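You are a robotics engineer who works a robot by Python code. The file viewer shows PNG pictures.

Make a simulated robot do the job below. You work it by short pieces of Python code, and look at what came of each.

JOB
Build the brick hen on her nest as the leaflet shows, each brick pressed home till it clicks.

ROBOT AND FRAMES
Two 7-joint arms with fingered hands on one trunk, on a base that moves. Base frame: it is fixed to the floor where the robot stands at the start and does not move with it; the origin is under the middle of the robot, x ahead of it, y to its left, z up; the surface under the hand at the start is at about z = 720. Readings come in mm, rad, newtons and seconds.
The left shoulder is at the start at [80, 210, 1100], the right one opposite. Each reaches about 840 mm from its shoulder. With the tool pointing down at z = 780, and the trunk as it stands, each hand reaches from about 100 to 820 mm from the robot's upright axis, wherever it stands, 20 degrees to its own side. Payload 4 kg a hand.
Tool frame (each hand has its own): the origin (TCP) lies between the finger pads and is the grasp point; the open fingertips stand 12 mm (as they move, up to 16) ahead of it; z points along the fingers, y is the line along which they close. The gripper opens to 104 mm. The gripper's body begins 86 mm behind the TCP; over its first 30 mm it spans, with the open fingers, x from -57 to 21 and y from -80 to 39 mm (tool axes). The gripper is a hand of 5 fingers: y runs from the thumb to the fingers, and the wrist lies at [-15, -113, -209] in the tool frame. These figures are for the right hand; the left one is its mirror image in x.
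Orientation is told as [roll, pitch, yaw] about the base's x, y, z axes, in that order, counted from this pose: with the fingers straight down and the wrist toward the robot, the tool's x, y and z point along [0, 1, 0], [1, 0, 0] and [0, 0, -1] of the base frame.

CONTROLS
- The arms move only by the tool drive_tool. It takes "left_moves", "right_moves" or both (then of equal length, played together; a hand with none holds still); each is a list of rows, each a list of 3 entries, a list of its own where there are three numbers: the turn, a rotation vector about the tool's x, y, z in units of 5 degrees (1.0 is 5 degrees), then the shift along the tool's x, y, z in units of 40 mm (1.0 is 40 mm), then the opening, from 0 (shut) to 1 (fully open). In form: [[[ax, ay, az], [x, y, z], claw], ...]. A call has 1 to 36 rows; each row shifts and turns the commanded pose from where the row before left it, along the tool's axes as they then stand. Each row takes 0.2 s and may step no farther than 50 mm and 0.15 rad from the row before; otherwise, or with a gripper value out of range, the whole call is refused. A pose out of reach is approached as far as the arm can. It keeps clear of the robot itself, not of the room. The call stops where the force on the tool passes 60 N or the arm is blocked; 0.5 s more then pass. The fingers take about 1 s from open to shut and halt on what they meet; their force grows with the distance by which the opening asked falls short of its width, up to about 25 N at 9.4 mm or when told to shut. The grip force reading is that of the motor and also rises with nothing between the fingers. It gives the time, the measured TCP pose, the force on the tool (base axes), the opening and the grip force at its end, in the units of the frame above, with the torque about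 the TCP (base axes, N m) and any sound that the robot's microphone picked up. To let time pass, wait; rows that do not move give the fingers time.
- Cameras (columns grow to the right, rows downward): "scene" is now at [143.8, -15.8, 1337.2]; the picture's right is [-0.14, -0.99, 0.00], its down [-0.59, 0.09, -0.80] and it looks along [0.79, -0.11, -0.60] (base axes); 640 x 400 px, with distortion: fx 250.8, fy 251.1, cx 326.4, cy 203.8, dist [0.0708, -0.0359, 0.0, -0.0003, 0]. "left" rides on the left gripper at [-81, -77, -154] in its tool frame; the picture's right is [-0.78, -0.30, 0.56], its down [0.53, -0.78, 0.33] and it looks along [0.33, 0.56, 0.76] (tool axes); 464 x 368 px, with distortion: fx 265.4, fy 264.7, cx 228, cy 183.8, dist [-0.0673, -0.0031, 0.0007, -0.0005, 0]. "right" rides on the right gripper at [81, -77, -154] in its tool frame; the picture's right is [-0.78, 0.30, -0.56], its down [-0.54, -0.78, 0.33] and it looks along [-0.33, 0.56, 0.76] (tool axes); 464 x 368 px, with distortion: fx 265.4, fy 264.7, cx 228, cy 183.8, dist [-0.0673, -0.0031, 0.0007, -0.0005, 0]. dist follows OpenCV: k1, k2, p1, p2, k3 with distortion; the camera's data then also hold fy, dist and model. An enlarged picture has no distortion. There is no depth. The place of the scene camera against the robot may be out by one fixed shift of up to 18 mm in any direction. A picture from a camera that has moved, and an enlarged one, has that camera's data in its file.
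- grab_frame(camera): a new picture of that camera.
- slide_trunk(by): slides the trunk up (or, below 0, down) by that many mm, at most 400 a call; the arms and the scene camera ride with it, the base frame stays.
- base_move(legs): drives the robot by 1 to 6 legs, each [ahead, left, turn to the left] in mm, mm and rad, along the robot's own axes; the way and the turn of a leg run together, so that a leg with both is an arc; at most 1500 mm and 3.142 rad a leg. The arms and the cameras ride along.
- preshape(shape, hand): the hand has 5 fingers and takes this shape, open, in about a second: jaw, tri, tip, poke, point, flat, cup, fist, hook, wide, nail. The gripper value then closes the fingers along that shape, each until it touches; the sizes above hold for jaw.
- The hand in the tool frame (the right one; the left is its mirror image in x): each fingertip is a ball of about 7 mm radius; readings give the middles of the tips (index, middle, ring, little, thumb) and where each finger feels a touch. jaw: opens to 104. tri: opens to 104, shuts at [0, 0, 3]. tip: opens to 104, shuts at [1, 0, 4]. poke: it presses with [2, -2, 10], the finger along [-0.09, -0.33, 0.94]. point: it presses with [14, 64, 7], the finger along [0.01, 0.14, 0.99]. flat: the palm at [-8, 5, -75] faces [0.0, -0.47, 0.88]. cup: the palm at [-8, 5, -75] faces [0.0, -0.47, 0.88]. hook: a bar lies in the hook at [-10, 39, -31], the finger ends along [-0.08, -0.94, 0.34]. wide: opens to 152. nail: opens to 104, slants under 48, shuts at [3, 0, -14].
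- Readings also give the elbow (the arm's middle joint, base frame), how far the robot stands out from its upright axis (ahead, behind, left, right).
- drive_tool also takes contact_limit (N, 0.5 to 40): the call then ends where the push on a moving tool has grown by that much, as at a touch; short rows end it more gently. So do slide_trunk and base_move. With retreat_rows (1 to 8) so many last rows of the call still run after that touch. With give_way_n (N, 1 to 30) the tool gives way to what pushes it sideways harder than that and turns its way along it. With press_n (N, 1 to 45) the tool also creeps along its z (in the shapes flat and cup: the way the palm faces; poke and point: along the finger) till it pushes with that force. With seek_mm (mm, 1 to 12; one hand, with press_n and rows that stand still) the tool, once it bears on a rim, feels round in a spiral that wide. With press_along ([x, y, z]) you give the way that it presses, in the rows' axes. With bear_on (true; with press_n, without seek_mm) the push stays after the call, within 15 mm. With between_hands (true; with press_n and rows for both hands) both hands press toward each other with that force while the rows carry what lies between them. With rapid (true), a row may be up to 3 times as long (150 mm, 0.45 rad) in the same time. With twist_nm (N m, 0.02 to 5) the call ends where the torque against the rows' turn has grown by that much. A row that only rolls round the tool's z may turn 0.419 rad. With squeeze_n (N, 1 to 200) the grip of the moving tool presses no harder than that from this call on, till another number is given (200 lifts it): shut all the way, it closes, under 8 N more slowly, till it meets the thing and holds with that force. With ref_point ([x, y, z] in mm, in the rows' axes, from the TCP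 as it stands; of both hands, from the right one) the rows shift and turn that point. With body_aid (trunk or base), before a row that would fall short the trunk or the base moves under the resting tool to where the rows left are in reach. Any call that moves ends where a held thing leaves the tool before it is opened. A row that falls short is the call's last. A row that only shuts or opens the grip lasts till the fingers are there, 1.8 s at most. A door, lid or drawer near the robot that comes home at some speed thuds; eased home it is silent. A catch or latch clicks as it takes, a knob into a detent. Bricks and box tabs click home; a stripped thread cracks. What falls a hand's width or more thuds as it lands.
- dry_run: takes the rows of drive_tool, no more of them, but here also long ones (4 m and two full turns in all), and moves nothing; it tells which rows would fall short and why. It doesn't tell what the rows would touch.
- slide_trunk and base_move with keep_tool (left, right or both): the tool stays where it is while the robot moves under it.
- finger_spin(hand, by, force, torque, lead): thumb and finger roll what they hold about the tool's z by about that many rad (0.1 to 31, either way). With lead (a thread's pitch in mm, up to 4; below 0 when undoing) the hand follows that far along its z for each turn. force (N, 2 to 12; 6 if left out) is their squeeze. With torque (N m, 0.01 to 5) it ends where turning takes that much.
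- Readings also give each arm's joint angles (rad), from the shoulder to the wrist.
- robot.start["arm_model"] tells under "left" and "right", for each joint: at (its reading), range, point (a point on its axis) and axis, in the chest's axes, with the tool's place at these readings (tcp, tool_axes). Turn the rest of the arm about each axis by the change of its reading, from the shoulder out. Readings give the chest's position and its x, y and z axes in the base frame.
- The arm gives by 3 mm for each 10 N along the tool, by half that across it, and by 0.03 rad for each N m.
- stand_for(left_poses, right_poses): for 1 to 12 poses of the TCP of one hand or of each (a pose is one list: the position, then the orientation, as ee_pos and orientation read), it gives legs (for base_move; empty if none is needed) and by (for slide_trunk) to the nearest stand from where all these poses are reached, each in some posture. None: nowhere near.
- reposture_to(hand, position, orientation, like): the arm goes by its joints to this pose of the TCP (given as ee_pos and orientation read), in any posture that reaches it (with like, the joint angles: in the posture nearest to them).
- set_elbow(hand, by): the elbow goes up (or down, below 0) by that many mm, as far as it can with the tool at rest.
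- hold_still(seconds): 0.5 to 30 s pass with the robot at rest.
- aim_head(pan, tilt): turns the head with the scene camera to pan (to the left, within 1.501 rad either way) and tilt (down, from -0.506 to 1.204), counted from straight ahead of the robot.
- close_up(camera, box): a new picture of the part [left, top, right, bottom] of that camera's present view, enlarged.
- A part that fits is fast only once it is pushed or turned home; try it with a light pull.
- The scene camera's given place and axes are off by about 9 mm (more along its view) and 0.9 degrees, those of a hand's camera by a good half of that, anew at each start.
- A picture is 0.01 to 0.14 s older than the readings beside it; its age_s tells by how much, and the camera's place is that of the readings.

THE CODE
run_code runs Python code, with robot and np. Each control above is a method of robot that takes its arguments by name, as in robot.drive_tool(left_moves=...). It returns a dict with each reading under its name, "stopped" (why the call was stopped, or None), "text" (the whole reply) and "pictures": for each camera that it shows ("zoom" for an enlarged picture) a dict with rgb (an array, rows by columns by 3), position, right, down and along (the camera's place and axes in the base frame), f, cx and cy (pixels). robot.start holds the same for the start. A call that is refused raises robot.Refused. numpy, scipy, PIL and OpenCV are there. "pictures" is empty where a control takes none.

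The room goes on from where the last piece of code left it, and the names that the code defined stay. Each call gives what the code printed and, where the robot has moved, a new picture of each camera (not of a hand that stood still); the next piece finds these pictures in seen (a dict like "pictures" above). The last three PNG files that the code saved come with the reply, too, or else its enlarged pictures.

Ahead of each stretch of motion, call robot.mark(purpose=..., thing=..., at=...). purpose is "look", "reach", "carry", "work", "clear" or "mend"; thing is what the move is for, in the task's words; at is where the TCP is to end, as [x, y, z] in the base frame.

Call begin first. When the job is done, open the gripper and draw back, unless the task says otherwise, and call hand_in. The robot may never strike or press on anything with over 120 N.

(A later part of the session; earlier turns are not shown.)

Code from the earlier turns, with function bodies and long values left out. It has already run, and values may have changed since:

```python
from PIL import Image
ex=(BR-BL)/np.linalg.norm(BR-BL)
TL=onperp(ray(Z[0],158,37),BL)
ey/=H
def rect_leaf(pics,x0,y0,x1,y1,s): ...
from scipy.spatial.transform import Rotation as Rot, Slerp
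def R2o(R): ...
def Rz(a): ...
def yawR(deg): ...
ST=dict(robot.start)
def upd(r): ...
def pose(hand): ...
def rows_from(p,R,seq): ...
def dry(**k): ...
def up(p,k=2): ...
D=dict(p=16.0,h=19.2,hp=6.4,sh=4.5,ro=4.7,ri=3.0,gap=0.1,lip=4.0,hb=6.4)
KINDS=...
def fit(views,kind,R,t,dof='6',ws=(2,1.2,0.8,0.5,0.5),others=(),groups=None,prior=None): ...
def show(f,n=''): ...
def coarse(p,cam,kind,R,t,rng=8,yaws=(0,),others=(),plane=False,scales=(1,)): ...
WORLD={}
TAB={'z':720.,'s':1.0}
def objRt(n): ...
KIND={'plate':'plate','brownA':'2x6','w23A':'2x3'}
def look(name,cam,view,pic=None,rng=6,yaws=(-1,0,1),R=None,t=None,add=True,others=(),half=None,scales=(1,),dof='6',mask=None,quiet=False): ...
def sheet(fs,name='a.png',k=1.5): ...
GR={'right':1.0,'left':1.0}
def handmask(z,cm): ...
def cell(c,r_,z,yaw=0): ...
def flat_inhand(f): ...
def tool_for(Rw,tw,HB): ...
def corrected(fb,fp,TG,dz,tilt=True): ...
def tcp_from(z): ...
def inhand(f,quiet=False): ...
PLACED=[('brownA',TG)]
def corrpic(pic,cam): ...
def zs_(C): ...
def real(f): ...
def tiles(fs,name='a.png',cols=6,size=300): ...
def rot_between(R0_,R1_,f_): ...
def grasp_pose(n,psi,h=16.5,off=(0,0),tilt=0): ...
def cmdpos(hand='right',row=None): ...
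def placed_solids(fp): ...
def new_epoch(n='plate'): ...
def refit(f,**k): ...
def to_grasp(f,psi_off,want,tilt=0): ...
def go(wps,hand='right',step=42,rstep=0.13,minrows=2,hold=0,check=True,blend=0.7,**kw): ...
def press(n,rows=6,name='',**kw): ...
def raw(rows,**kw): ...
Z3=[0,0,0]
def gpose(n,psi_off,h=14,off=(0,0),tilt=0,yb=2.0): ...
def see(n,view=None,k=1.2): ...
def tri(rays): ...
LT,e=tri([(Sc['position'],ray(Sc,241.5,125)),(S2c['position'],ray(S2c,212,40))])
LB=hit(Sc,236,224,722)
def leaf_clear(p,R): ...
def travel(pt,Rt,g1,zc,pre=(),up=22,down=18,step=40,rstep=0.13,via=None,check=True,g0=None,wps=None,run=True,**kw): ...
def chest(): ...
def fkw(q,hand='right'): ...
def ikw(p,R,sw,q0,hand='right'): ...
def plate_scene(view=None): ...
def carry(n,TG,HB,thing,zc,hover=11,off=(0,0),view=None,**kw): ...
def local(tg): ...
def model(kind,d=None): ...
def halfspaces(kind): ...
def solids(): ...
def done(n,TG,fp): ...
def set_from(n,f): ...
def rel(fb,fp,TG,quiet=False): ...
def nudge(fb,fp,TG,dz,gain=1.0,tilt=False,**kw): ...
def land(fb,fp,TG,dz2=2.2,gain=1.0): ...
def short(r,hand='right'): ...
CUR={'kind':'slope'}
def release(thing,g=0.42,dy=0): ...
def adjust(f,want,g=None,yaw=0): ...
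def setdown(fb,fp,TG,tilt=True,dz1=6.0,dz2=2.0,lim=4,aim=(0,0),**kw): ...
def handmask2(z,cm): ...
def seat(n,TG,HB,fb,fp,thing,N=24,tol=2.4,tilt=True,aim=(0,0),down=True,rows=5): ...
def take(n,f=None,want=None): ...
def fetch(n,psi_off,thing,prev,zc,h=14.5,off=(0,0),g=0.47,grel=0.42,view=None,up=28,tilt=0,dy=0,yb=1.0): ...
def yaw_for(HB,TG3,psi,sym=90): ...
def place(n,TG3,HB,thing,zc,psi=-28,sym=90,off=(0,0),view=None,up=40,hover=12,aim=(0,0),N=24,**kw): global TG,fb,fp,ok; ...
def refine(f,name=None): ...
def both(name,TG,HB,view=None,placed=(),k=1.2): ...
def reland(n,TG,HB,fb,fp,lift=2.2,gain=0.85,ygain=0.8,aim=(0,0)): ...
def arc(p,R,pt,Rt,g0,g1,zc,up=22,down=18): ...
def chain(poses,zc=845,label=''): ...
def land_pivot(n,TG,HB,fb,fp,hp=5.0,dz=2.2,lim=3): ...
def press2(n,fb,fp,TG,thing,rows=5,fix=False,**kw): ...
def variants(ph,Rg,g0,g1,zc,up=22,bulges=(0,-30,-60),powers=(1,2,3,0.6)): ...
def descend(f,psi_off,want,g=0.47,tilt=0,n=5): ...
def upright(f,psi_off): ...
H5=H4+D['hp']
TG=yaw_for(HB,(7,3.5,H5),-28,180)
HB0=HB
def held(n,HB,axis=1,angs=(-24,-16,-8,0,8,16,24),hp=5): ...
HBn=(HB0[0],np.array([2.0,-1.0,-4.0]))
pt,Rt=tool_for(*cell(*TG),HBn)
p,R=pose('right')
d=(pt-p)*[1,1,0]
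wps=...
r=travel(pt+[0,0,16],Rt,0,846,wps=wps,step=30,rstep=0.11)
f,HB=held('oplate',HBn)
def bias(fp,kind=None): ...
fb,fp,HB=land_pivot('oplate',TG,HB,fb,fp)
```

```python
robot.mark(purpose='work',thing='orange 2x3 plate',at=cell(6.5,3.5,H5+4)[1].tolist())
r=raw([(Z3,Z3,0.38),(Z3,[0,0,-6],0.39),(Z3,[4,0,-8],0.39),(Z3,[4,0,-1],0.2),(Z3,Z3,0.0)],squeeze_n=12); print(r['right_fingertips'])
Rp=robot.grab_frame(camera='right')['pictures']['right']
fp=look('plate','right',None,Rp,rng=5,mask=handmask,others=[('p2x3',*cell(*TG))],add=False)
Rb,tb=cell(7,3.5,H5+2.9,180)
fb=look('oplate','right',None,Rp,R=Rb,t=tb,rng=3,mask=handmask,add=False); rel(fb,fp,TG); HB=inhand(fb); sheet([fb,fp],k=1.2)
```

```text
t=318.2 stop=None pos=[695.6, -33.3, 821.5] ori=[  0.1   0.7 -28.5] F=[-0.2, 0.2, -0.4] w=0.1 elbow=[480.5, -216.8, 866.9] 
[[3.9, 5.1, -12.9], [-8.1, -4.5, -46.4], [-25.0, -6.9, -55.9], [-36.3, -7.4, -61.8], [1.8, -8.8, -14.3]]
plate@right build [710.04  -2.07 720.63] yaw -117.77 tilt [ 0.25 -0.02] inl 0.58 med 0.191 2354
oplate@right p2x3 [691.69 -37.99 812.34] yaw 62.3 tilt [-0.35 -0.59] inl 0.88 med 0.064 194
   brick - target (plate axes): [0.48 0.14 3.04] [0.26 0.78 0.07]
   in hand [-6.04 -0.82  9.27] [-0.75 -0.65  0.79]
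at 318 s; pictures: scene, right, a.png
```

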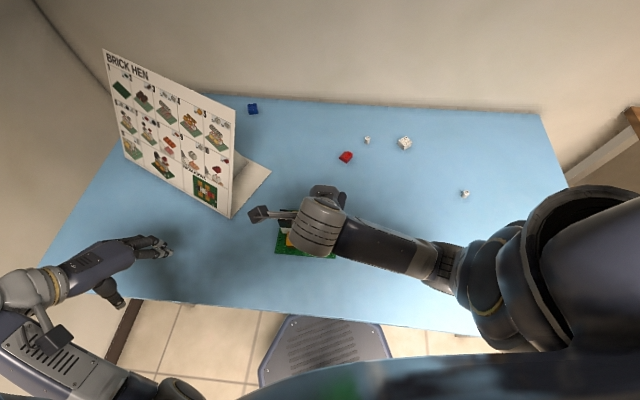

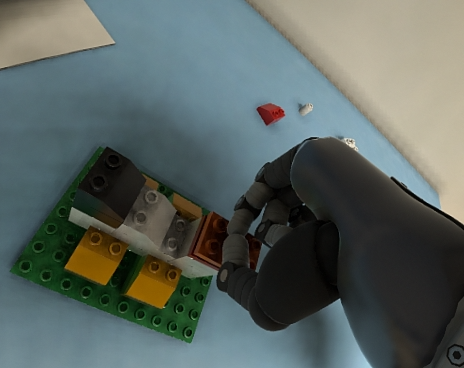

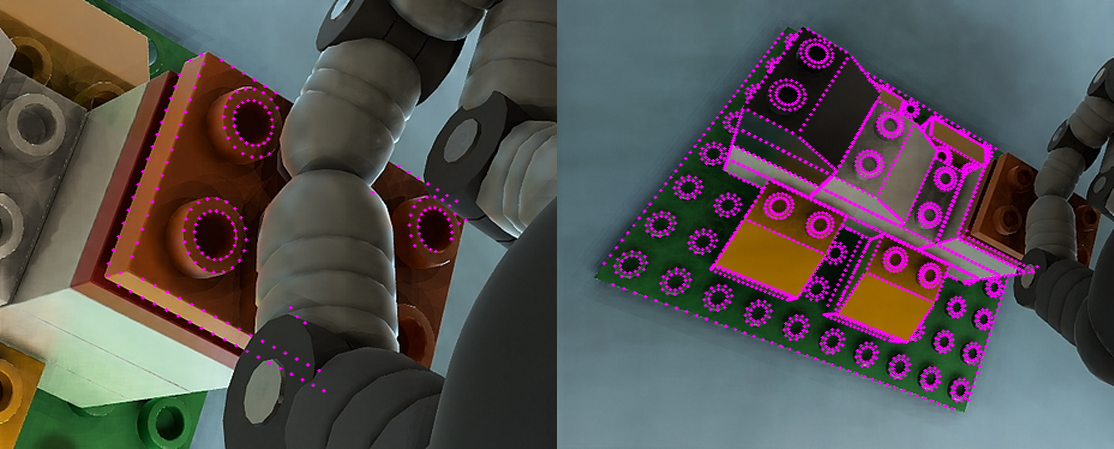

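```python
r=raw([(Z3,[0,0.5,3.5],0)]+[(Z3,Z3,0)]*6,press_n=22); print(r['right_fingertips'])
Rp=robot.grab_frame(camera='right')['pictures']['right']
fp=look('plate','right',None,Rp,rng=5,mask=handmask,others=[('p2x3',*cell(*TG))],add=False)
Rb,tb=cell(7,3.5,H5+1,180)
fb=look('oplate','right',None,Rp,R=Rb,t=tb,rng=3,mask=handmask,add=False); rel(fb,fp,TG); HB=inhand(fb); sheet([fb,fp],k=1.2)
```

```text
t=319.9 stop=None pos=[697.4, -34.2, 811.5] ori=[  0.9  -0.2 -28.5] F=[-2.3, 0.4, 21.9] w=0.1 elbow=[467.2, -220.1, 864.6] {'right_touch': [[5.1, -0.2, -9.8], None, None, None, None], 'heard': 'click'}
[[5.0, 2.2, -15.3], [-7.8, -1.7, -59.3], [-24.9, -3.6, -65.5], [-37.2, -5.4, -71.0], [2.2, -8.7, -17.2]]
plate@right build [712.22  -1.47 720.13] yaw -117.76 tilt [ 0.1  -0.17] inl 0.56 med 0.198 2328
oplate@right p2x3 [693.42 -36.65 809.66] yaw 62.23 tilt [ 0.8  -0.55] inl 0.8 med 0.061 170
   brick - target (plate axes): [-0.27 -0.52  1.  ] [-0.79  0.02 -0.01]
   in hand [-5.49 -3.14  1.2 ] [1.05 0.9  0.85]
at 320 s; pictures: scene, right, a.png
```

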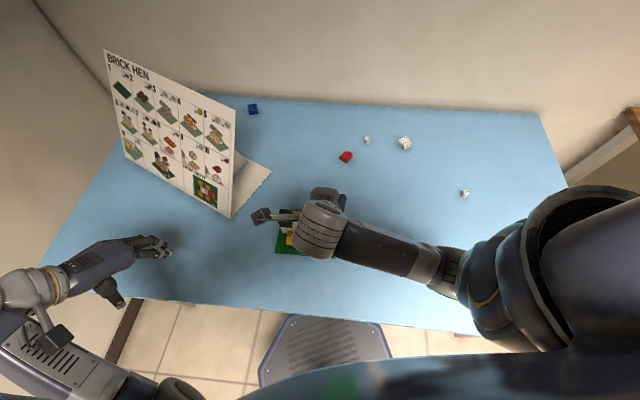

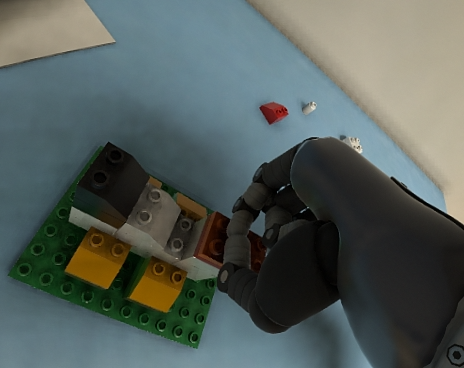

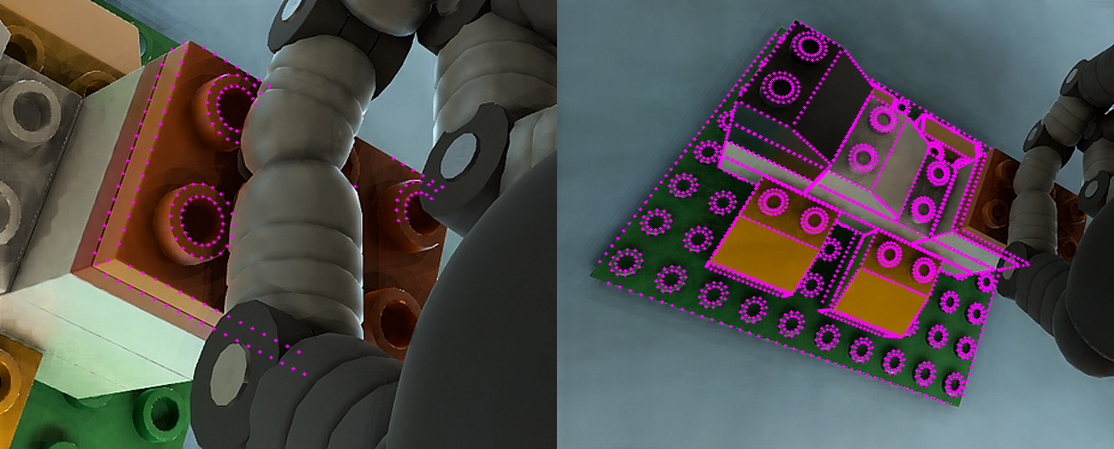

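```python
done('oplate',TG,fp)
H6=H5+D['hp']
robot.mark(purpose='clear',thing='orange 2x3 plate',at=(pose('right')[0]+[0,0,40]).tolist())
r=upd(robot.slide_trunk(by=50)); short(r); print(r['chest position'],cmdpos())
pg,Rg=gpose('w22a',0,h=13,yb=1.0)
robot.mark(purpose='reach',thing='white 2x2 brick',at=pg.tolist())
ph=pg+[0,0,42]; p,R=pose('right'); d=(ph-p)*[1,1,0]
wps=[(p+d*0.25+[0,0,2],rot_between(R,Rg,0.25),0.3),(np.r_[(p+d*0.9)[:2],ph[2]+14],rot_between(R,Rg,0.93),0.6),(ph,Rg,0.6)]
r=travel(ph,Rg,0.6,850,wps=wps,squeeze_n=200)
r=upd(robot.preshape(shape='tip',hand='right')); GR['right']=1.0; short(r)
f=see('w22a',36); fp=plate_scene()
Rb,tb=cell(7,3.5,H5,180); PLACED.pop(); fb=look('oplate','scene',None,R=fp['R']@Rz(np.pi),t=fp['t']+fp['R']@local(TG)[1],rng=0,add=False); rel(fb,fp,TG); PLACED.append(('oplate',TG))
Image.fromarray(up(fb['z'])).save('b.png')
```

```text
t=321.1 stop=None pos=[697.7, -33.5, 851.4] ori=[  0.1   0.6 -28.6] F=[0.4, -0.2, -0.7] w=0.1 elbow=[465.8, -222.4, 912.7] 
[354.0, 86.1, 1195.3] [696.74893918 -33.26189443 853.07777905]
t=324.8 stop=None pos=[881.6, -403.0, 779.0] ori=[0.2 0.2 8.5] F=[-0.4, -0.5, 0.2] w=62.2 elbow=[484.9, -377.7, 1043.9] 
   rows 13 leaf 217 err [-0.2 -0.6  0.3] [ 0.14  0.25 -0.02] q [1.127, 1.038, -1.456, 0.955, 1.403, -0.78, -0.562]
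t=325.7 stop=None pos=[881.6, -403.1, 778.9] ori=[0.2 0.2 8.5] F=[0.3, 0.1, 0.2] w=97.7 elbow=[484.9, -377.7, 1043.9] 
w22a@right 2x2 [ 881.67 -401.1   719.17] yaw 8.37 tilt [-0.17  0.2 ] inl 0.95 med 0.033 274
   in hand [-0.37 -1.69 58.71] [ -0.52  -0.28 -90.08]
plate@scene build [711.42  -2.36 720.43] yaw -117.78 tilt [ 0.28 -0.02] inl 0.68 med 0.144 3005
oplate@scene p2x3 [693.44 -37.93 808.51] yaw 62.37 tilt [-0.09  0.19] inl 0.86 med 0.083 348
   brick - target (plate axes): [ 0.02  0.29 -0.6 ] [ 0.42 -0.02  0.14]
at 332 s; pictures: scene, right, left, a.png, b.png
```

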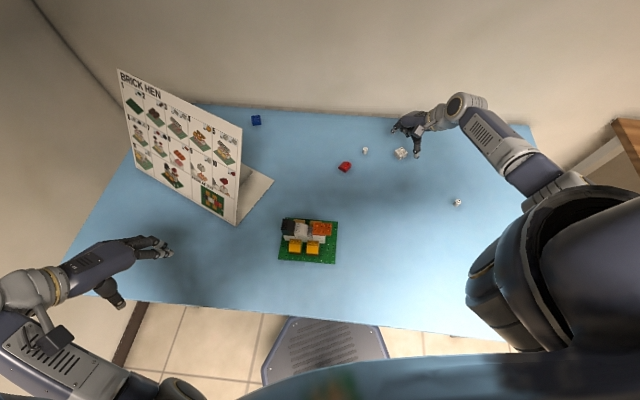

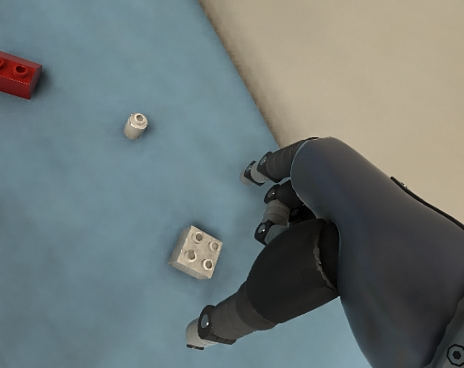

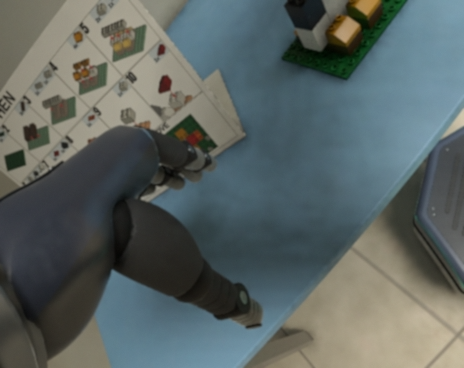

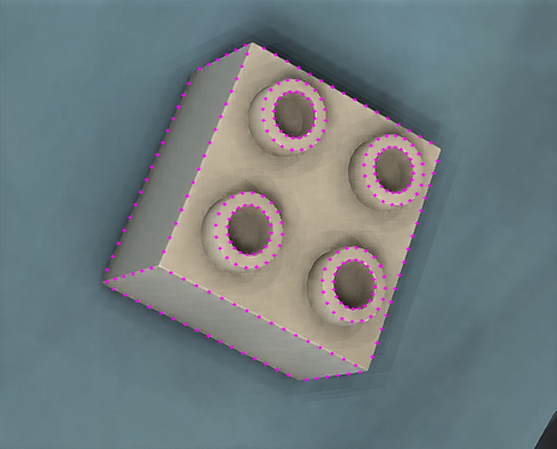

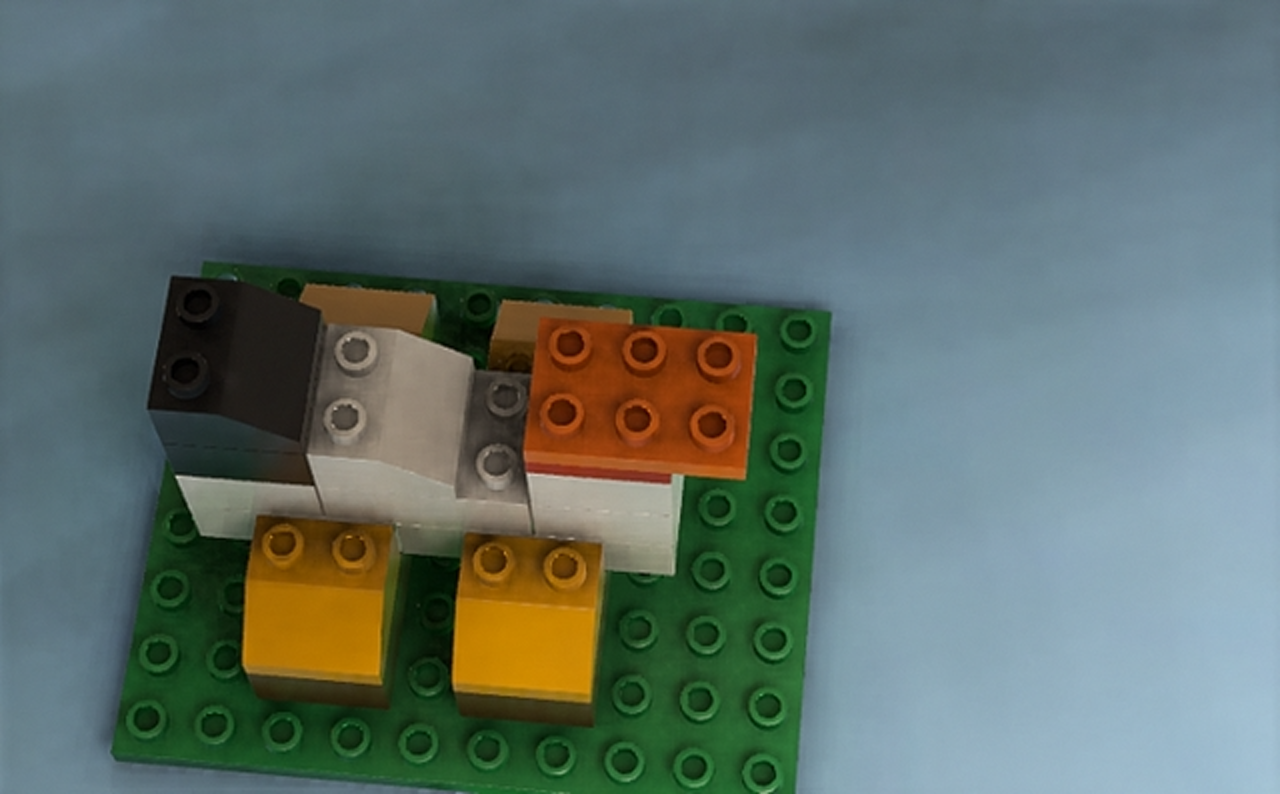

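```python
r=descend(f,0,(0.3,-1,16.8))
f=see('w22a')
f,HB=take('w22a',f,(0.3,-1,16.8)); print(ST['right_gripper_force'])
HB=place('w22a',(6.5,3.5,H6),HB,'white 2x2 brick',870,view=37,up=28)
```

```text
t=335.7 stop=None pos=[883.3, -404.2, 735.2] ori=[-0.3  0.2  8.7] F=[-0.1, 0.1, -0.4] w=47.3 elbow=[486.4, -365.7, 1026.6] 
w22a@right 2x2 [ 880.4  -403.12  719.24] yaw 8.44 tilt [-0.26  0.44] inl 0.86 med 0.041 274
   in hand [ 0.68 -0.54 16.  ] [ -0.13  -0.29 -90.1 ]
t=337.4 stop=None pos=[883.1, -404.1, 735.1] ori=[-0.3  0.2  8.6] F=[-1.2, 0.8, -0.7] w=24.0 elbow=[486.4, -365.7, 1026.6] {'right_touch': [[0.6, 15.2, 3.7], None, None, None, [0.5, -16.5, 0.9]]}
w22a@right 2x2 [ 880.44 -403.05  720.18] yaw 7.52 tilt [0.86 0.63] inl 0.87 med 0.042 252
   in hand [ 0.62 -0.4  14.9 ] [ -0.18   0.81 -91.  ]
25.0
   to [696.4 -31.3 829.9] [  0.2  -0.8 -27.7]
t=341.5 stop=None pos=[694.1, -33.0, 840.6] ori=[  0.3  -0.9 -27.6] F=[-0.5, -0.5, 0.1] w=23.6 elbow=[465.0, -238.1, 921.1] {'right_touch': [[1.2, 16.6, 4.3], None, None, None, [2.8, -15.5, 3.3]]}
   rows 15 leaf 215 err [-2.3 -1.7 -1.3] [ 0.1  -0.17  0.12] q [0.853, 0.377, -1.868, 2.096, -0.309, -1.868, 1.335]
   plate [712.2  -2.2 720.5] -117.76 [ 0.2  -0.07] inl 0.54 | brick inl 0.88 262   in hand [ 2.56 -0.56 15.39] [  1.18   0.83 -91.97]
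   brick - target (plate axes): [-0.72 -2.03 10.22] [ 0.25  1.48 -1.77]
t=342.8 stop=stopped in row 3 ( touch pos=[697.2, -32.8, 835.1] ori=[ -1.1  -0.7 -25.8] F=[0.5, -0.4, 2.3] w=23.6 elbow=[462.9, -240.9, 921.1] {'right_touch': [[0.7, 16.1, 3.8], None, None, None, [0.9, -16.6, 2.9]]}
   e0 [-0.1 -1.2  0.1]
   plate [711.8  -2.2 720. ] -117.75 [ 0.13 -0.07] inl 0.55 | brick inl 0.87 254   in hand [ 1.92 -0.51 15.26] [  1.11   1.17 -89.99]
   brick - target (plate axes): [1.16 1.74 4.25] [-0.17 -0.    1.93]
   off 1.67
t=348.9 stop=stopped in row 3 (right hand): it sank and bears again, or is held from two sides; the commanded pose is now the measured one pos=[698.7, -30.4, 829.8] ori=[ -0.6  -1.1 -25.8] F=[-1.0, 0.9, 4.9] w=24.0 elbow=[462.8, -243.0, 925.1] {'right_touch': [[0.6, 16.6, 4.2], None, None, None, [0.8, -15.8, 2.9]], 'the right tool went since the first touch': [1.2, 2.0, -4.3], 'heard': 'click'}
   plate [ 7.131e+02 -3.000e-01  7.208e+02] -116.47 [ 0.16 -0.  ] inl 0.52 | brick inl 0.9 261   in hand [ 1.66 -0.72 14.81] [  0.28   1.22 -90.18]
   brick - target (plate axes): [0.38 0.14 0.06] [ 0.03 -0.22  0.33]
OK
at 349 s; pictures: scene, right, a.png
```

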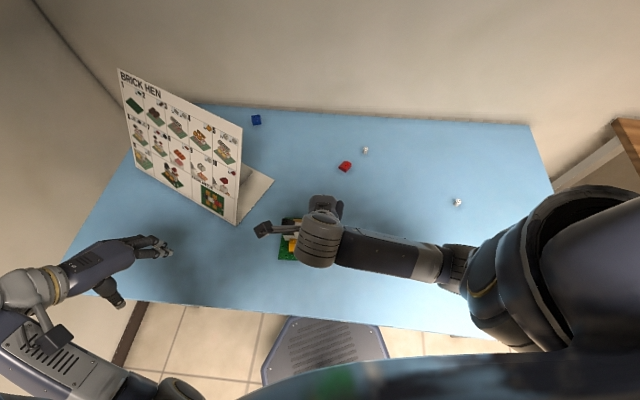

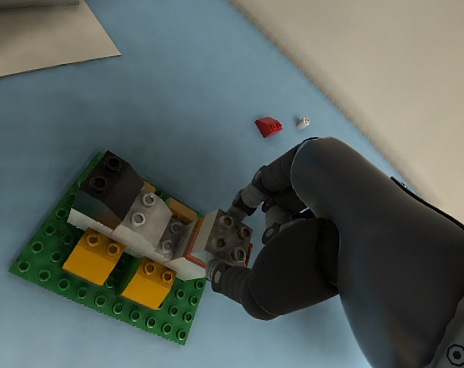

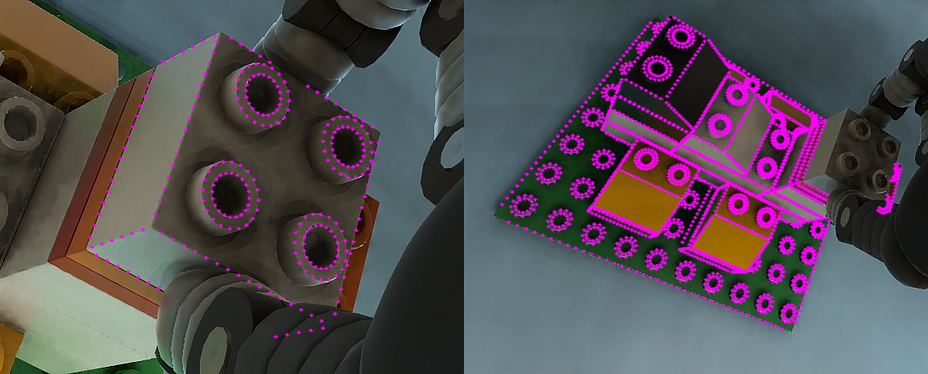

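```python
done('w22a',TG,fp)
H7=H6+D['h']+0.1
f=fetch('rslope',-90,'red slope','white 2x2 brick',870,h=12.5,off=(-3,0),view=38)
fp=plate_scene()
```

```text
t=351.2 stop=None pos=[697.7, -31.7, 830.7] ori=[ -0.6  -1.3 -25.8] F=[-0.7, -0.7, -0.2] w=44.1 elbow=[462.8, -243.0, 925.1] 
t=353.9 stop=None pos=[904.9, -206.6, 737.4] ori=[ -0.2  -0.1 -61.1] F=[-0.2, -0.8, -0.2] w=47.2 elbow=[564.4, -236.9, 956.3] 
   rows 11 leaf 98 err [-0.5 -0.4  1.2] [-0.16  0.17  0.15] q [0.419, 0.682, -1.068, 1.089, -0.061, -1.426, 1.527]
rslope@right slope [ 907.75 -203.52  720.1 ] yaw 28.97 tilt [-0.14  0.19] inl 0.95 med 0.056 210
   in hand [ 2.7  -0.18 17.12] [-0.26 -0.22  0.08]
plate@scene build [712.52  -1.55 720.61] yaw -116.44 tilt [ 0.31 -0.02] inl 0.68 med 0.142 2955
at 354 s; pictures: scene, right, a.png
```

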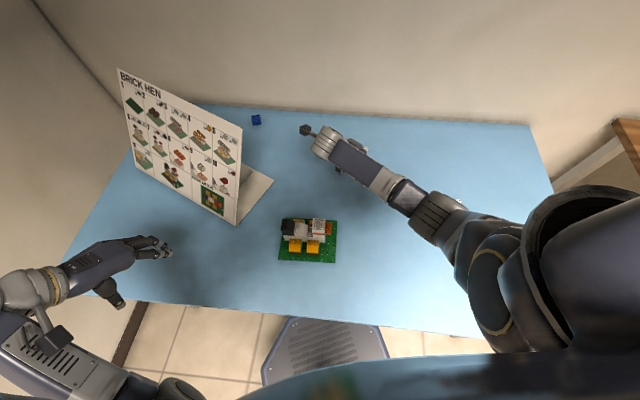

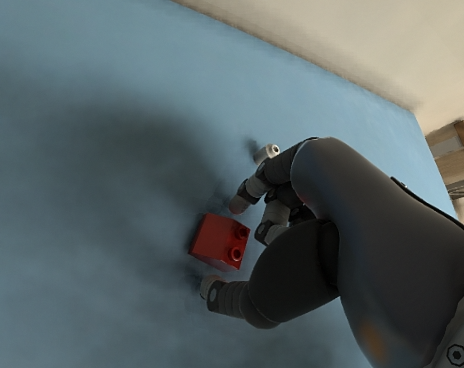

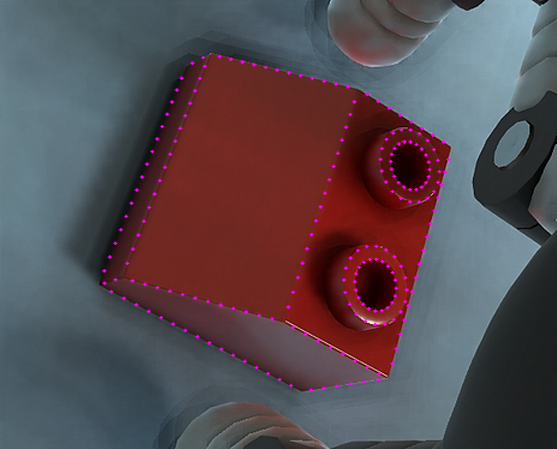

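```python
f,HB=take('rslope',f,(3,-0.5,16.6))
HB=place('rslope',(6.5,3.5,H7,180),HB,'red slope',890,sym=0,view=39,up=30)
```

```text
t=355.2 stop=None pos=[904.8, -206.3, 737.5] ori=[ -0.2  -0.1 -61.1] F=[-0.2, 0.7, 0.3] w=27.4 elbow=[560.1, -235.0, 958.2] {'right_touch': [[0.4, 14.2, 4.3], None, None, None, [-0.4, -16.7, 3.4]]}
rslope@right slope [ 907.2  -202.01  720.71] yaw 29.05 tilt [-0.58  0.44] inl 0.94 med 0.053 193
   in hand [ 2.97 -1.48 16.62] [-0.67 -0.47  0.12]
   to [698.5 -33.5 850.7] [ -0.5   0.7 -26.5]
t=358.1 stop=None pos=[699.2, -30.5, 863.1] ori=[ -0.3   0.6 -26.8] F=[-1.6, 0.4, -0.5] w=23.5 elbow=[462.4, -211.5, 909.7] {'right_touch': [[1.0, 15.3, 5.3], None, None, None, [0.6, -16.8, 2.9]]}
   rows 12 leaf 98 err [0.7 3.  0.4] [ 0.12 -0.17 -0.36] q [0.712, 0.309, -1.63, 2.126, -0.326, -1.92, 1.18]
   plate [712.7  -1.9 721.1] -116.49 [ 0.12 -0.11] inl 0.58 | brick inl 0.97 193   in hand [ 3.71 -0.97 16.63] [-0.15 -0.95  0.88]
   brick - target (plate axes): [-2.25 -0.6  10.65] [-0.3   0.79  0.39]
t=359.0 stop=None pos=[698.1, -33.1, 854.4] ori=[ -0.7   0.6 -26.9] F=[-0.2, -0.7, 1.8] w=23.6 elbow=[456.8, -211.1, 912.4] {'right_touch': [[0.7, 15.1, 4.4], None, None, None, [1.0, -17.4, 2.3]]}
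   e0 [0.2 1.  0. ]
   plate [713.5  -1.3 721.2] -116.42 [ 0.18 -0.  ] inl 0.57 | brick inl 0.92 200   in hand [ 3.67 -0.94 16.45] [-0.11 -1.09  0.89]
   brick - target (plate axes): [0.21 0.07 3.58] [-0.31  0.35  0.4 ]
   off 0.34
t=360.2 stop=None pos=[698.1, -33.8, 849.3] ori=[ -0.5  -0.1 -27. ] F=[0.4, 1.6, 23.9] w=23.8 elbow=[452.0, -216.4, 912.5] {'right_touch': [[0.4, 14.7, 3.9], None, None, None, [-0.2, -16.0, 2.0]], 'heard': 'click'}
   plate [714.   -2.4 720.1] -116.47 [-0.01 -0.03] inl 0.57 | brick inl 0.95 197   in hand [ 3.82 -1.25 14.34] [ 0.35 -1.05  0.92]
   brick - target (plate axes): [ 0.06 -0.14  0.42] [-0.12  0.42  0.33]
OK
at 360 s; pictures: scene, right, a.png
```

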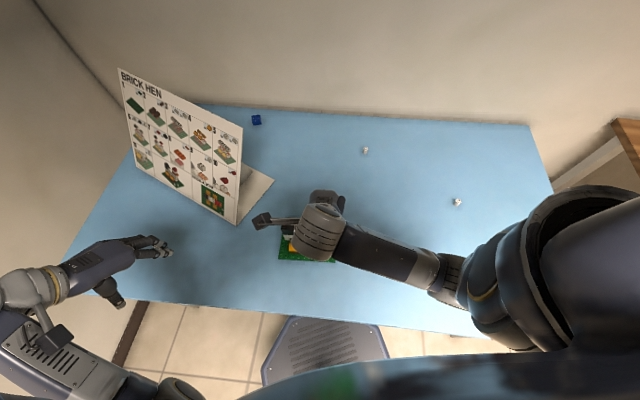

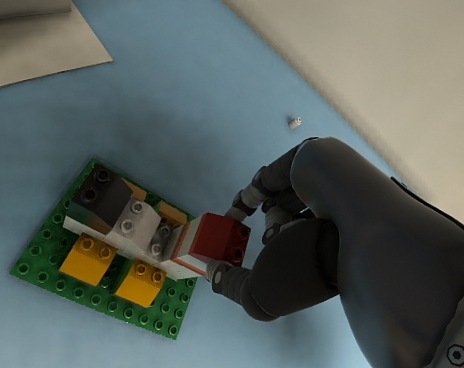

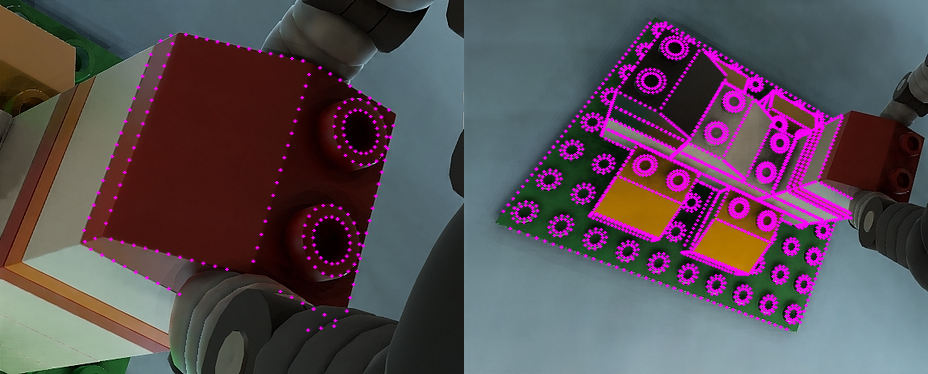

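```python
done('rslope',TG,fp)
SPH=np.array([[0,16,4,7],[0,29,-6,8.5],[2,35,-18,8],[3,40,-30,9.5],[6,34,-50,10],[10,26,-68,13],[0,-16,3,7.5],[1,-31,-14,10],[3,-37,-35,12],[3,-43,-55,19],[0,-48,-80,22],
[-10,33,-42,10],[-9,10,-36,9],[-27,28,-46,10],[-26,8,-42,9],[-46,18,-52,10],[-40,4,-50,9],[-15,-80,-150,42],[-15,-114,-209,62],[85,-83,-162,21],[50,-83,-160,10]]+
[[x,y,z,16] for x in(-42,-18,8) for y,z in((22,-75),(0,-80),(15,-95),(-25,-90),(-5,-112),(-45,-105),(-62,-115),(-30,-130))],float)
def hen_boxes(extra=()):
    B=[]
    for n,tg in list(PLACED)+list(extra):
        R,t=local(tg); nx,ny,hk,sh=KINDS[KIND[n]]; e=np.abs(R@[nx*8,ny*8,0]); B.append((t-e,t+e+[0,0,D[hk]+4.2]))
    return B
def clearance(p,R,extra=(),who=False):
    Rw,tw=objRt('plate'); Q=((SPH[:,:3]@R.T+p)-tw)@Rw; d=np.full(len(Q),1e9)
    for lo,hi in hen_boxes(extra): d=np.minimum(d,np.linalg.norm(np.maximum(np.maximum(lo-Q,Q-hi),0),axis=1)-SPH[:,3])
    dt=Q[:,2]-SPH[:,3]-10.2; dt[[0,6]]=99; d=np.minimum(d,dt)
    return (round(float(d.min()),1),int(d.argmin())) if who else float(d.min())
EA=(9,5,D['hb'],0);EB=(8,7,D['hb'],0)
def eggpose(tg,psi,th):
    R=yawR(psi)@Rot.from_euler('y',th,degrees=True).as_matrix(); return cell(*tg)[1]+[0,0,15]-R@[0,0,3.5],R
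for nm,tg,ex_ in(('A',EA,()),('B',EB,[('egg1',EA)]),('A after B',EA,[('egg1',EB)]),('B first',EB,())):
    print(nm)
    for psi in (-110,-95,-80,-65,-50,-35,-20,-5,70,85,100,115,130):
        sg=1 if psi<30 else -1
        print('  ',psi,[round(clearance(*eggpose(tg,psi,sg*th),ex_)) for th in(0,10,15,20,25,30,35,40)])
Sc=corrpic(robot.grab_frame(camera='scene')['pictures']['scene'],'scene')
z=robot.close_up(camera='scene',box=[190,175,240,225])['pictures']['zoom']; z['cam']='scene'; zc=corrpic(z,'scene')
z2_=robot.close_up(camera='scene',box=[125,140,195,195])['pictures']['zoom']; zc2=corrpic(z2_,'scene')
ex0,ey0,TL0=ex.copy(),ey.copy(),TL.copy()
ey=(LB-LT)/np.linalg.norm(LB-LT); ex=ex0-ey*(ex0@ey); ex/=np.linalg.norm(ex); TL=LT-ex*422
Image.fromarray(rect_leaf([zc,zc2],0,200,420,298,4)).save('a.png')
```

```text
A
   -110 [-13, -1, -1, -1, -2, -3, -4, -4]
   -95 [-9, 1, 2, 2, 2, 3, 4, 5]
   -80 [-10, 3, 6, 8, 9, 10, 10, 10]
   -65 [-10, 3, 10, 11, 11, 11, 10, 10]
   -50 [-9, 2, 9, 11, 11, 11, 10, 10]
   -35 [-13, 1, 8, 11, 11, 11, 10, 10]
   -20 [-16, -5, 1, 7, 11, 11, 10, 10]
   -5 [-16, -12, -6, -1, 5, 9, 10, 10]
   70 [-16, -16, -16, -15, -10, -10, -6, -4]
   85 [-16, -16, -16, -12, -10, -7, -1, 5]
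   100 [-16, -16, -11, -10, -7, -5, 0, 6]
   115 [-16, -13, -7, -5, -6, -3, 2, 7]
   130 [-16, -16, -9, -4, -2, 0, 3, 7]
B
   -110 [0, 4, 5, 5, 5, 5, 5, 5]
   -95 [5, 7, 8, 8, 9, 9, 9, 9]
   -80 [-2, 0, 0, 1, 2, 2, 3, 4]
   -65 [-7, -6, -5, -5, -5, -4, -4, -3]
   -50 [-7, -7, -8, -8, -8, -8, -8, -8]
   -35 [-5, -6, -7, -8, -8, -8, -8, -8]
   -20 [-9, -3, 0, 0, -1, -2, -3, -3]
   -5 [-6, -8, -9, -8, -5, -3, -2, -1]
   70 [-16, -3, 2, 6, 6, 6, 5, 5]
   85 [-16, -1, 6, 9, 9, 9, 9, 9]
   100 [-13, -2, 4, 5, 5, 6, 7, 7]
   115 [-16, -10, -1, -1, -1, -1, -1, 0]
   130 [-16, -11, -5, -2, -3, -4, -4, -5]
A after B
   -110 [-13, -1, -1, -1, -2, -3, -4, -4]
   -95 [-9, 1, 2, 2, 1, -1, -2, -3]
   -80 [-10, 0, -1, -1, -2, -3, -3, -4]
   -65 [-10, -1, -1, -1, -2, -3, -3, -4]
   -50 [-9, -1, -1, -1, -2, -2, -2, -2]
   -35 [-13, 1, 1, 2, 3, 3, 3, 3]
   -20 [-16, -5, 1, 5, 5, 5, 5, 5]
   -5 [-16, -12, -6, -1, 5, 9, 9, 9]
   70 [-16, -16, -16, -15, -10, -10, -6, -4]
   85 [-16, -16, -16, -12, -10, -7, -1, -1]
   100 [-16, -16, -11, -10, -7, -6, -6, -7]
   115 [-16, -13, -8, -8, -8, -8, -8, -8]
   130 [-16, -16, -9, -8, -8, -8, -7, -6]
B first
   -110 [0, 4, 5, 5, 5, 5, 5, 5]
   -95 [8, 9, 9, 9, 9, 9, 9, 9]
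   -80 [5, 12, 11, 11, 11, 11, 10, 10]
   -65 [0, 11, 11, 11, 11, 11, 10, 10]
   -50 [-1, 5, 9, 11, 11, 11, 10, 10]
   -35 [-1, 2, 3, 7, 11, 11, 10, 10]
   -20 [-9, -3, 0, 0, 3, 6, 6, 7]
   -5 [-6, -8, -9, -8, -5, -3, -2, -1]
   70 [-16, -3, 2, 6, 6, 6, 5, 5]
   85 [-16, -1, 6, 9, 9, 9, 9, 9]
   100 [-13, -2, 6, 11, 11, 11, 10, 10]
   115 [-16, -10, -1, 8, 11, 11, 10, 10]
   130 [-16, -11, -5, 2, 10, 11, 10, 10]
at 360 s; pictures: a.png
```

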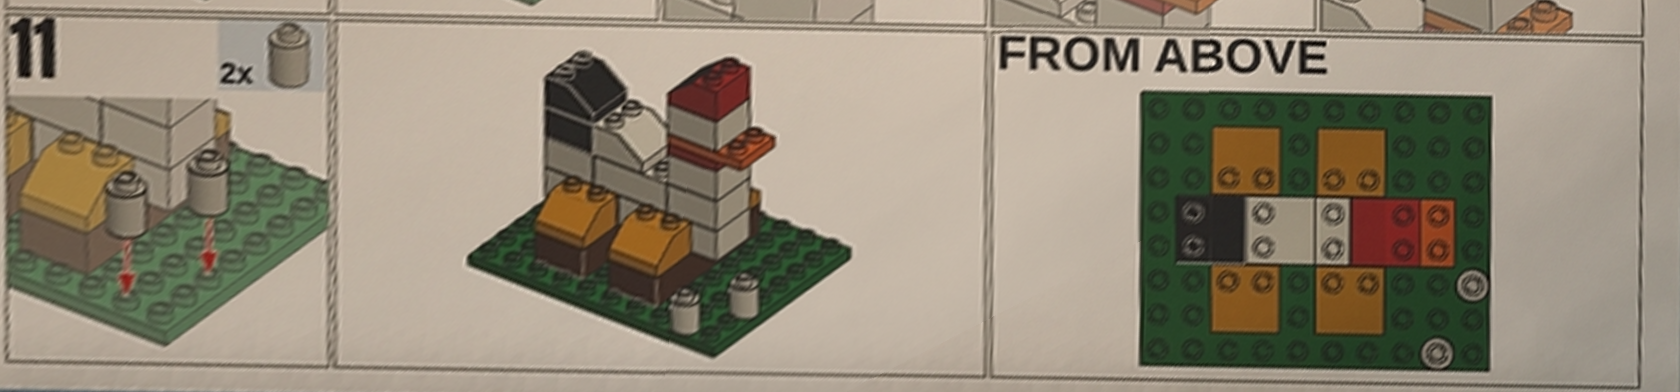

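```python
def chainR(poses,label=''):
    pm,R=pose('right'); pc=cmdpos(); seq=[]; p,Rp_=pc,R
    for (pt,Rt) in poses:
        n=int(Rot.from_matrix(Rt@Rp_.T).magnitude()/0.8)+1
        for i in range(1,n+1): seq.append((p+(pt-p)*i/n,rot_between(Rp_,Rt,i/n),0.3))
        p,Rp_=pt,Rt
    print(label,len(seq),dry(right_moves=rows_from(pc,R,seq))[:240])
def TR_(psi,th): return yawR(psi)@Rot.from_euler('y',th,degrees=True).as_matrix()
p,R=pose('right'); e2=np.r_[WORLD['egg2'][:2],738]; e1=np.r_[WORLD['egg1'][:2],738]; Rw=objRt('plate')[0]
def via(tg,psi,th,dxy):
    pt,Rt=eggpose(tg,psi,th); o=Rw@np.r_[dxy,0]; return [(pt+o+[0,0,35],Rt),(pt,Rt),(pt+o+[0,0,35],Rt)]
chainR([(p+[0,0,35],R),(e2+[0,0,40],TR_(-45,23)),(e2,TR_(-45,23))]+via(EA,-45,23,[50,-15])+[(e1+[0,0,40],TR_(40,-23)),(e1,TR_(40,-23)),(np.r_[600,-220,790],TR_(85,-23))]+via(EB,85,-23,[25,-45]),'I')
chainR([(p+[0,0,35],R),(e2+[0,0,40],TR_(-50,23)),(e2,TR_(-50,23))]+via(EB,-52,23,[50,-20])+[(e1+[0,0,40],TR_(-20,32)),(e1,TR_(-20,32))]+via(EA,-8,32,[55,5]),'II')
```

```text
I 14 right hand would fall short: row 4 (row 4: the arm would meet the robot's body; short by 191.0 mm and 0.0 rad; another posture of the arm reaches the last pose; with body_aid the robot looks for a place from which the rows are in reach)
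II 11 right hand would fall short: row 4 (row 4: the arm would meet the robot's body; short by 243.0 mm and 0.017 rad; another posture of the arm reaches the last pose; with body_aid the robot looks for a place from which the rows are in reach)
at 360 s; pictures: scene
```

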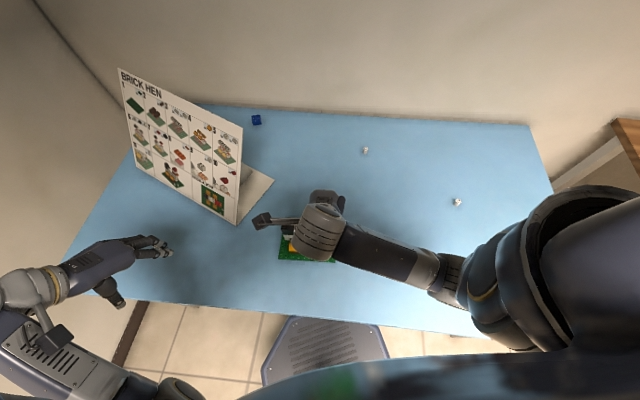

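```python
Rg=TR_(-45,23); pg=np.r_[WORLD['egg1'][:2],TAB['z']+14.5]-Rg@[0.5,-0.8,3.5]
r=release('red slope')
robot.mark(purpose='reach',thing='first egg',at=pg.tolist())
r=travel(pg+[0,0,22],Rg,0.33,888,up=28,down=12)
def see_egg(n,R=None,t=None,others=(),rng=5,dof='xyz'):
    if R is None: R,t=objRt(n)
    f=look(n,'right',None,R=R,t=t,rng=rng,yaws=(0,),mask=handmask2,add=False,dof=dof,others=others); sheet([f],k=1.3); return f
f=see_egg('egg1',dof='xy'); print(ST['right_fingertips'])
def egg_up(f,psi):
    p,R=tcp_from(f['z']); T_=np.array(ST['right_fingertips']); mid=(T_[0]+T_[4])/2; v=yawR(psi).T@(real(f)-(p+R@[0.6,mid[1],3.5])); print('   egg from tips (upright axes)',v.round(2)); return v
egg_up(f,-45)
```

```text
t=361.9 stop=None pos=[698.2, -34.3, 849.2] ori=[ -1.1   0.4 -27. ] F=[0.2, -0.4, 0.0] w=44.1 elbow=[454.2, -217.9, 909.3] 
t=365.7 stop=None pos=[939.9, -298.6, 759.9] ori=[ 23.1   0.1 -45. ] F=[-0.7, 0.5, 0.2] w=33.3 elbow=[490.6, -281.3, 948.1] 
   rows 13 leaf 185 err [ 1.3 -0.3  0.3] [ 0.1  -0.02 -0.03] q [0.892, 0.62, -1.058, 1.171, 0.29, -0.801, 0.976]
egg1@right egg [ 940.58 -296.1   720.03] yaw 1.0 tilt [0. 0.] inl 0.86 med 0.048 79
[[0.2, 24.8, 4.1], [-8.6, -3.7, -47.1], [-25.0, -7.2, -54.3], [-36.0, -7.8, -62.0], [-0.4, -24.7, 3.5]]
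   egg from tips (upright axes) [-1.25 -0.09 36.28]
at 366 s; pictures: scene, right, a.png
```

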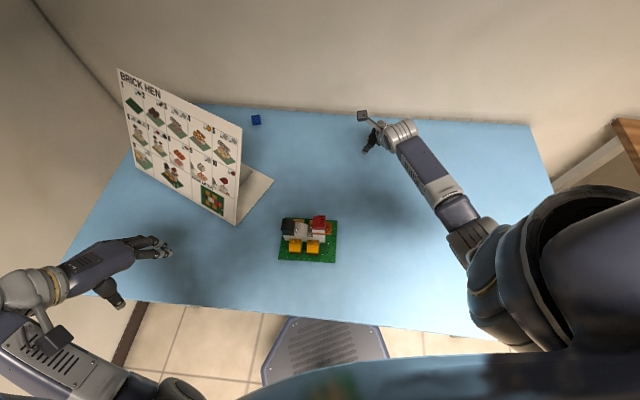

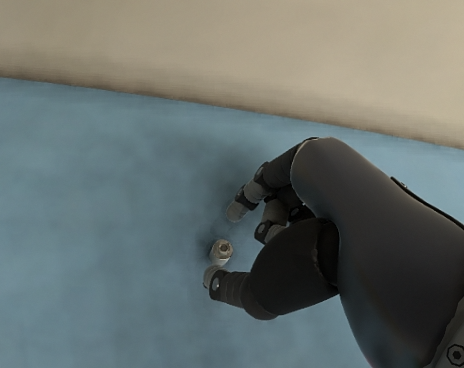

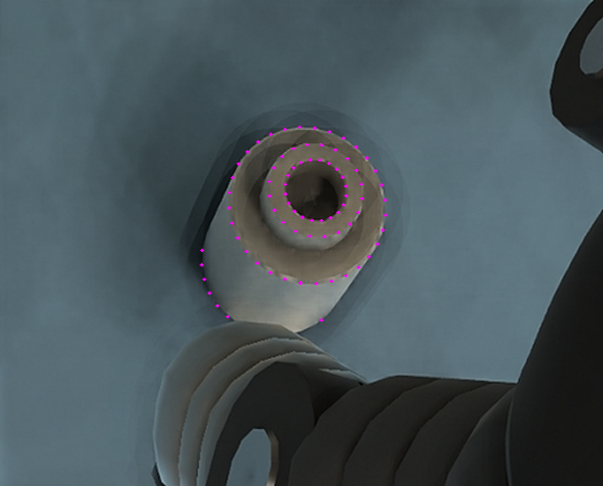

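```python
print(WORLD); print(EA,EB,D); print(ST['right_fingertips']); print(PLACED)
f=see_egg('egg1',dof='xy'); print(egg_up(f,-45))
```

```text
{'plate': array([ 713.98819638,   -2.36082372, -116.47287635]), 'brownA': array([ 625.65934389, -285.6982139 ,  -26.0674386 ]), 'w23A': array([596.83918054, -94.14861906,  25.34122773]), 'brownB': array([ 767.86870773, -388.97957272,   78.95590885]), 'w24': array([883.23569797, -45.41627627,  53.82226386]), 'w23B': array([1034.27718647, -159.05092542,  -36.65796636]), 'wslope': array([969.35467938, -51.67941067, 106.28475329]), 'kslope': array([ 997.09105566, -306.89923831,  165.67560319]), 'egg1': array([ 939.27879289, -296.42554961,    1.        ]), 'rslope': array([ 907.75549836, -203.51298787,   28.97332085]), 'rplate': array([ 828.57075552, -297.37461402,   45.44220182]), 'oplate': array([ 752.90451049, -245.56124141,   38.79966784]), 'yB': array([ 723.25209991, -310.7550233 ,  -41.81573772]), 'w22a': array([ 880.39997181, -403.11886774,    8.44145676]), 'w22b': array([ 818.39685045, -510.69536083,   35.56842513]), 'w22c': array([ 767.85786912, -595.8664274 ,   -8.13338923]), 'w22d': array([ 712.6453942 , -524.8146464 ,   38.98899569]), 'yC': array([ 826.88663899, -640.72167929,   46.32110191]), 'yD': array([ 671.51929712, -406.36615769,  121.01178904]), 'egg2': array([ 647.63538396, -458.58936758,    0.        ]), 'yA': array([ 840.47242082, -121.51463488,  161.75850655]), 'k22': array([ 833.62407091, -207.7592635 ,  -28.29856346]), 'plate_1': array([ 6.99752473e+02,  1.52093435e-01, -1.18819318e+02]), 'plate_2': array([ 700.96111281,   -0.96660711, -119.36184105]), 'plate_3': array([ 705.00697622,    0.92820301, -121.02754368]), 'plate_4': array([ 705.48249899,    2.30214492, -120.6647379 ]), 'plate_5': array([ 705.51353848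,    2.39673682, -120.1998777 ]), 'plate_6': array([ 706.07264324,    2.92234373, -120.06720719]), 'plate_7': array([ 706.61647039,   -1.46804717, -119.26980229]), 'plate_8': array([ 708.53226684,   -3.9355361 , -117.53330935]), 'plate_9': array([ 708.75617502,   -4.33986902, -117.55742103]), 'plate_10': array([ 709.87779754,   -2.47721372, -117.62230221]), 'plate_11': array([ 707.79910751,   -2.2768172 , -118.09872701]), 'plate_12': array([ 7.09821265e+02,  1.37111474e-01, -1.18375609e+02]), 'plate_13': array([ 7.07673040e+02, -6.20374693e-01, -1.17959964e+02]), 'plate_14': array([ 709.05063589,   -1.58605344, -117.5254255 ]), 'plate_15': array([ 710.29634146,   -1.70421804, -117.44383363]), 'plate_16': array([ 710.67311539,    1.33130337, -117.72242832]), 'plate_17': array([ 710.30244365,   -1.95102421, -117.87223403]), 'plate_18': array([ 712.22244759,   -1.46838151, -117.76466668]), 'plate_19': array([ 7.13084072e+02, -2.80770950e-01, -1.16465958e+02]), 'plate_20': array([ 713.98819638,   -2.36082372, -116.47287635])}
(9, 5, 6.0, 0) (8, 7, 6.0, 0) {'p': 16.0, 'h': 19.0, 'hp': 6.4, 'sh': 4.2, 'ro': 4.55, 'ri': 3.0, 'gap': 0.22, 'lip': 6.3, 'hb': 6.0}
[[0.2, 24.8, 4.1], [-8.6, -3.7, -47.1], [-25.0, -7.2, -54.3], [-36.0, -7.8, -62.0], [-0.4, -24.7, 3.5]]
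[('brownA', (2.5, 3.5, 6.0, 90)), ('brownB', (5.5, 3.5, 6.0, -90)), ('w24', (5.5, 3.5, 25.0, 180)), ('w23A', (2, 3.5, 25.0, 180)), ('yD', (5.5, 5.5, 25.0, -90)), ('yA', (2.5, 5.5, 25.0, -90)), ('yB', (2.5, 1.5, 25.0, 90)), ('yC', (5.5, 1.5, 25.0, 90)), ('w23B', (4, 3.5, 44.1, 180)), ('w22d', (1.5, 3.5, 44.1, 180)), ('w22c', (6.5, 3.5, 44.1, 90)), ('w22b', (6.5, 3.5, 63.1, 180)), ('k22', (1.5, 3.5, 63.1, 90)), ('wslope', (3.5, 3.5, 63.1, 0)), ('rplate', (6.5, 3.5, 82.2, 90)), ('kslope', (1.5, 3.5, 82.2, 0)), ('oplate', (7, 3.5, 88.60000000000001, 180)), ('w22a', (6.5, 3.5, 95.00000000000001, 90)), ('rslope', (6.5, 3.5, 114.10000000000001, 180))]
egg1@right egg [ 940.58 -296.1   720.03] yaw 1.0 tilt [0. 0.] inl 0.89 med 0.048 79
   egg from tips (upright axes) [-1.25 -0.09 36.28]
[-1.25392209 -0.09146059 36.27712572]
at 366 s; pictures: a.png
```

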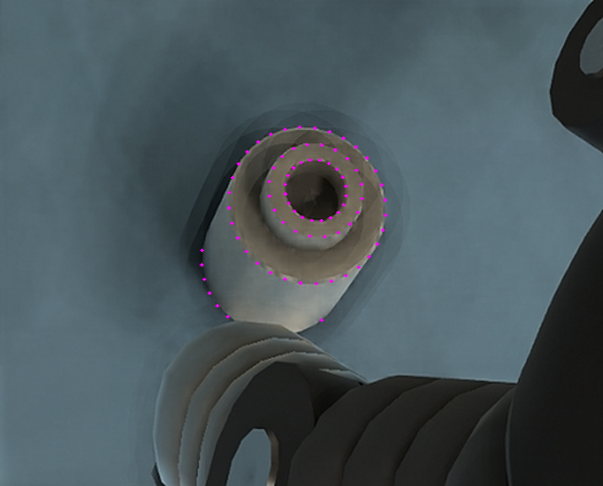

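```python
pm,R=pose('right')
pt=pm+yawR(-45)@np.array([-1.25,0,21.5])
robot.mark(purpose='reach',thing='white egg (1x1 round brick)',at=pt.tolist())
r=go([(pt,TR_(-45,23),0.25)],step=12,contact_limit=6)
f=see_egg('egg1',dof='xy'); v=egg_up(f,-45); print(ST['right_fingertips'])
```

```text
t=367.1 stop=None pos=[940.6, -300.8, 738.5] ori=[ 23.    0.1 -45. ] F=[0.1, -0.7, 1.2] w=25.5 elbow=[490.9, -275.6, 942.9] 
   rows 4 err [ 1.6 -1.3  0.1] [ 0.1   0.06 -0.03] meas-cmd [ 1.6  0.1 -0.1] [ 2.  -1.1  0.2] q [0.874, 0.607, -1.052, 1.103, 0.286, -0.735, 0.967]
egg1@right egg [ 939.61 -296.75  720.03] yaw 1.0 tilt [0. 0.] inl 0.83 med 0.066 78
   egg from tips (upright axes) [ 0.77 -1.42 15.74]
[[0.1, 19.8, 4.4], [-8.6, -3.7, -47.1], [-25.0, -7.2, -54.3], [-36.0, -7.8, -62.0], [0.2, -20.7, 2.8]]
at 367 s; pictures: scene, right, a.png
```

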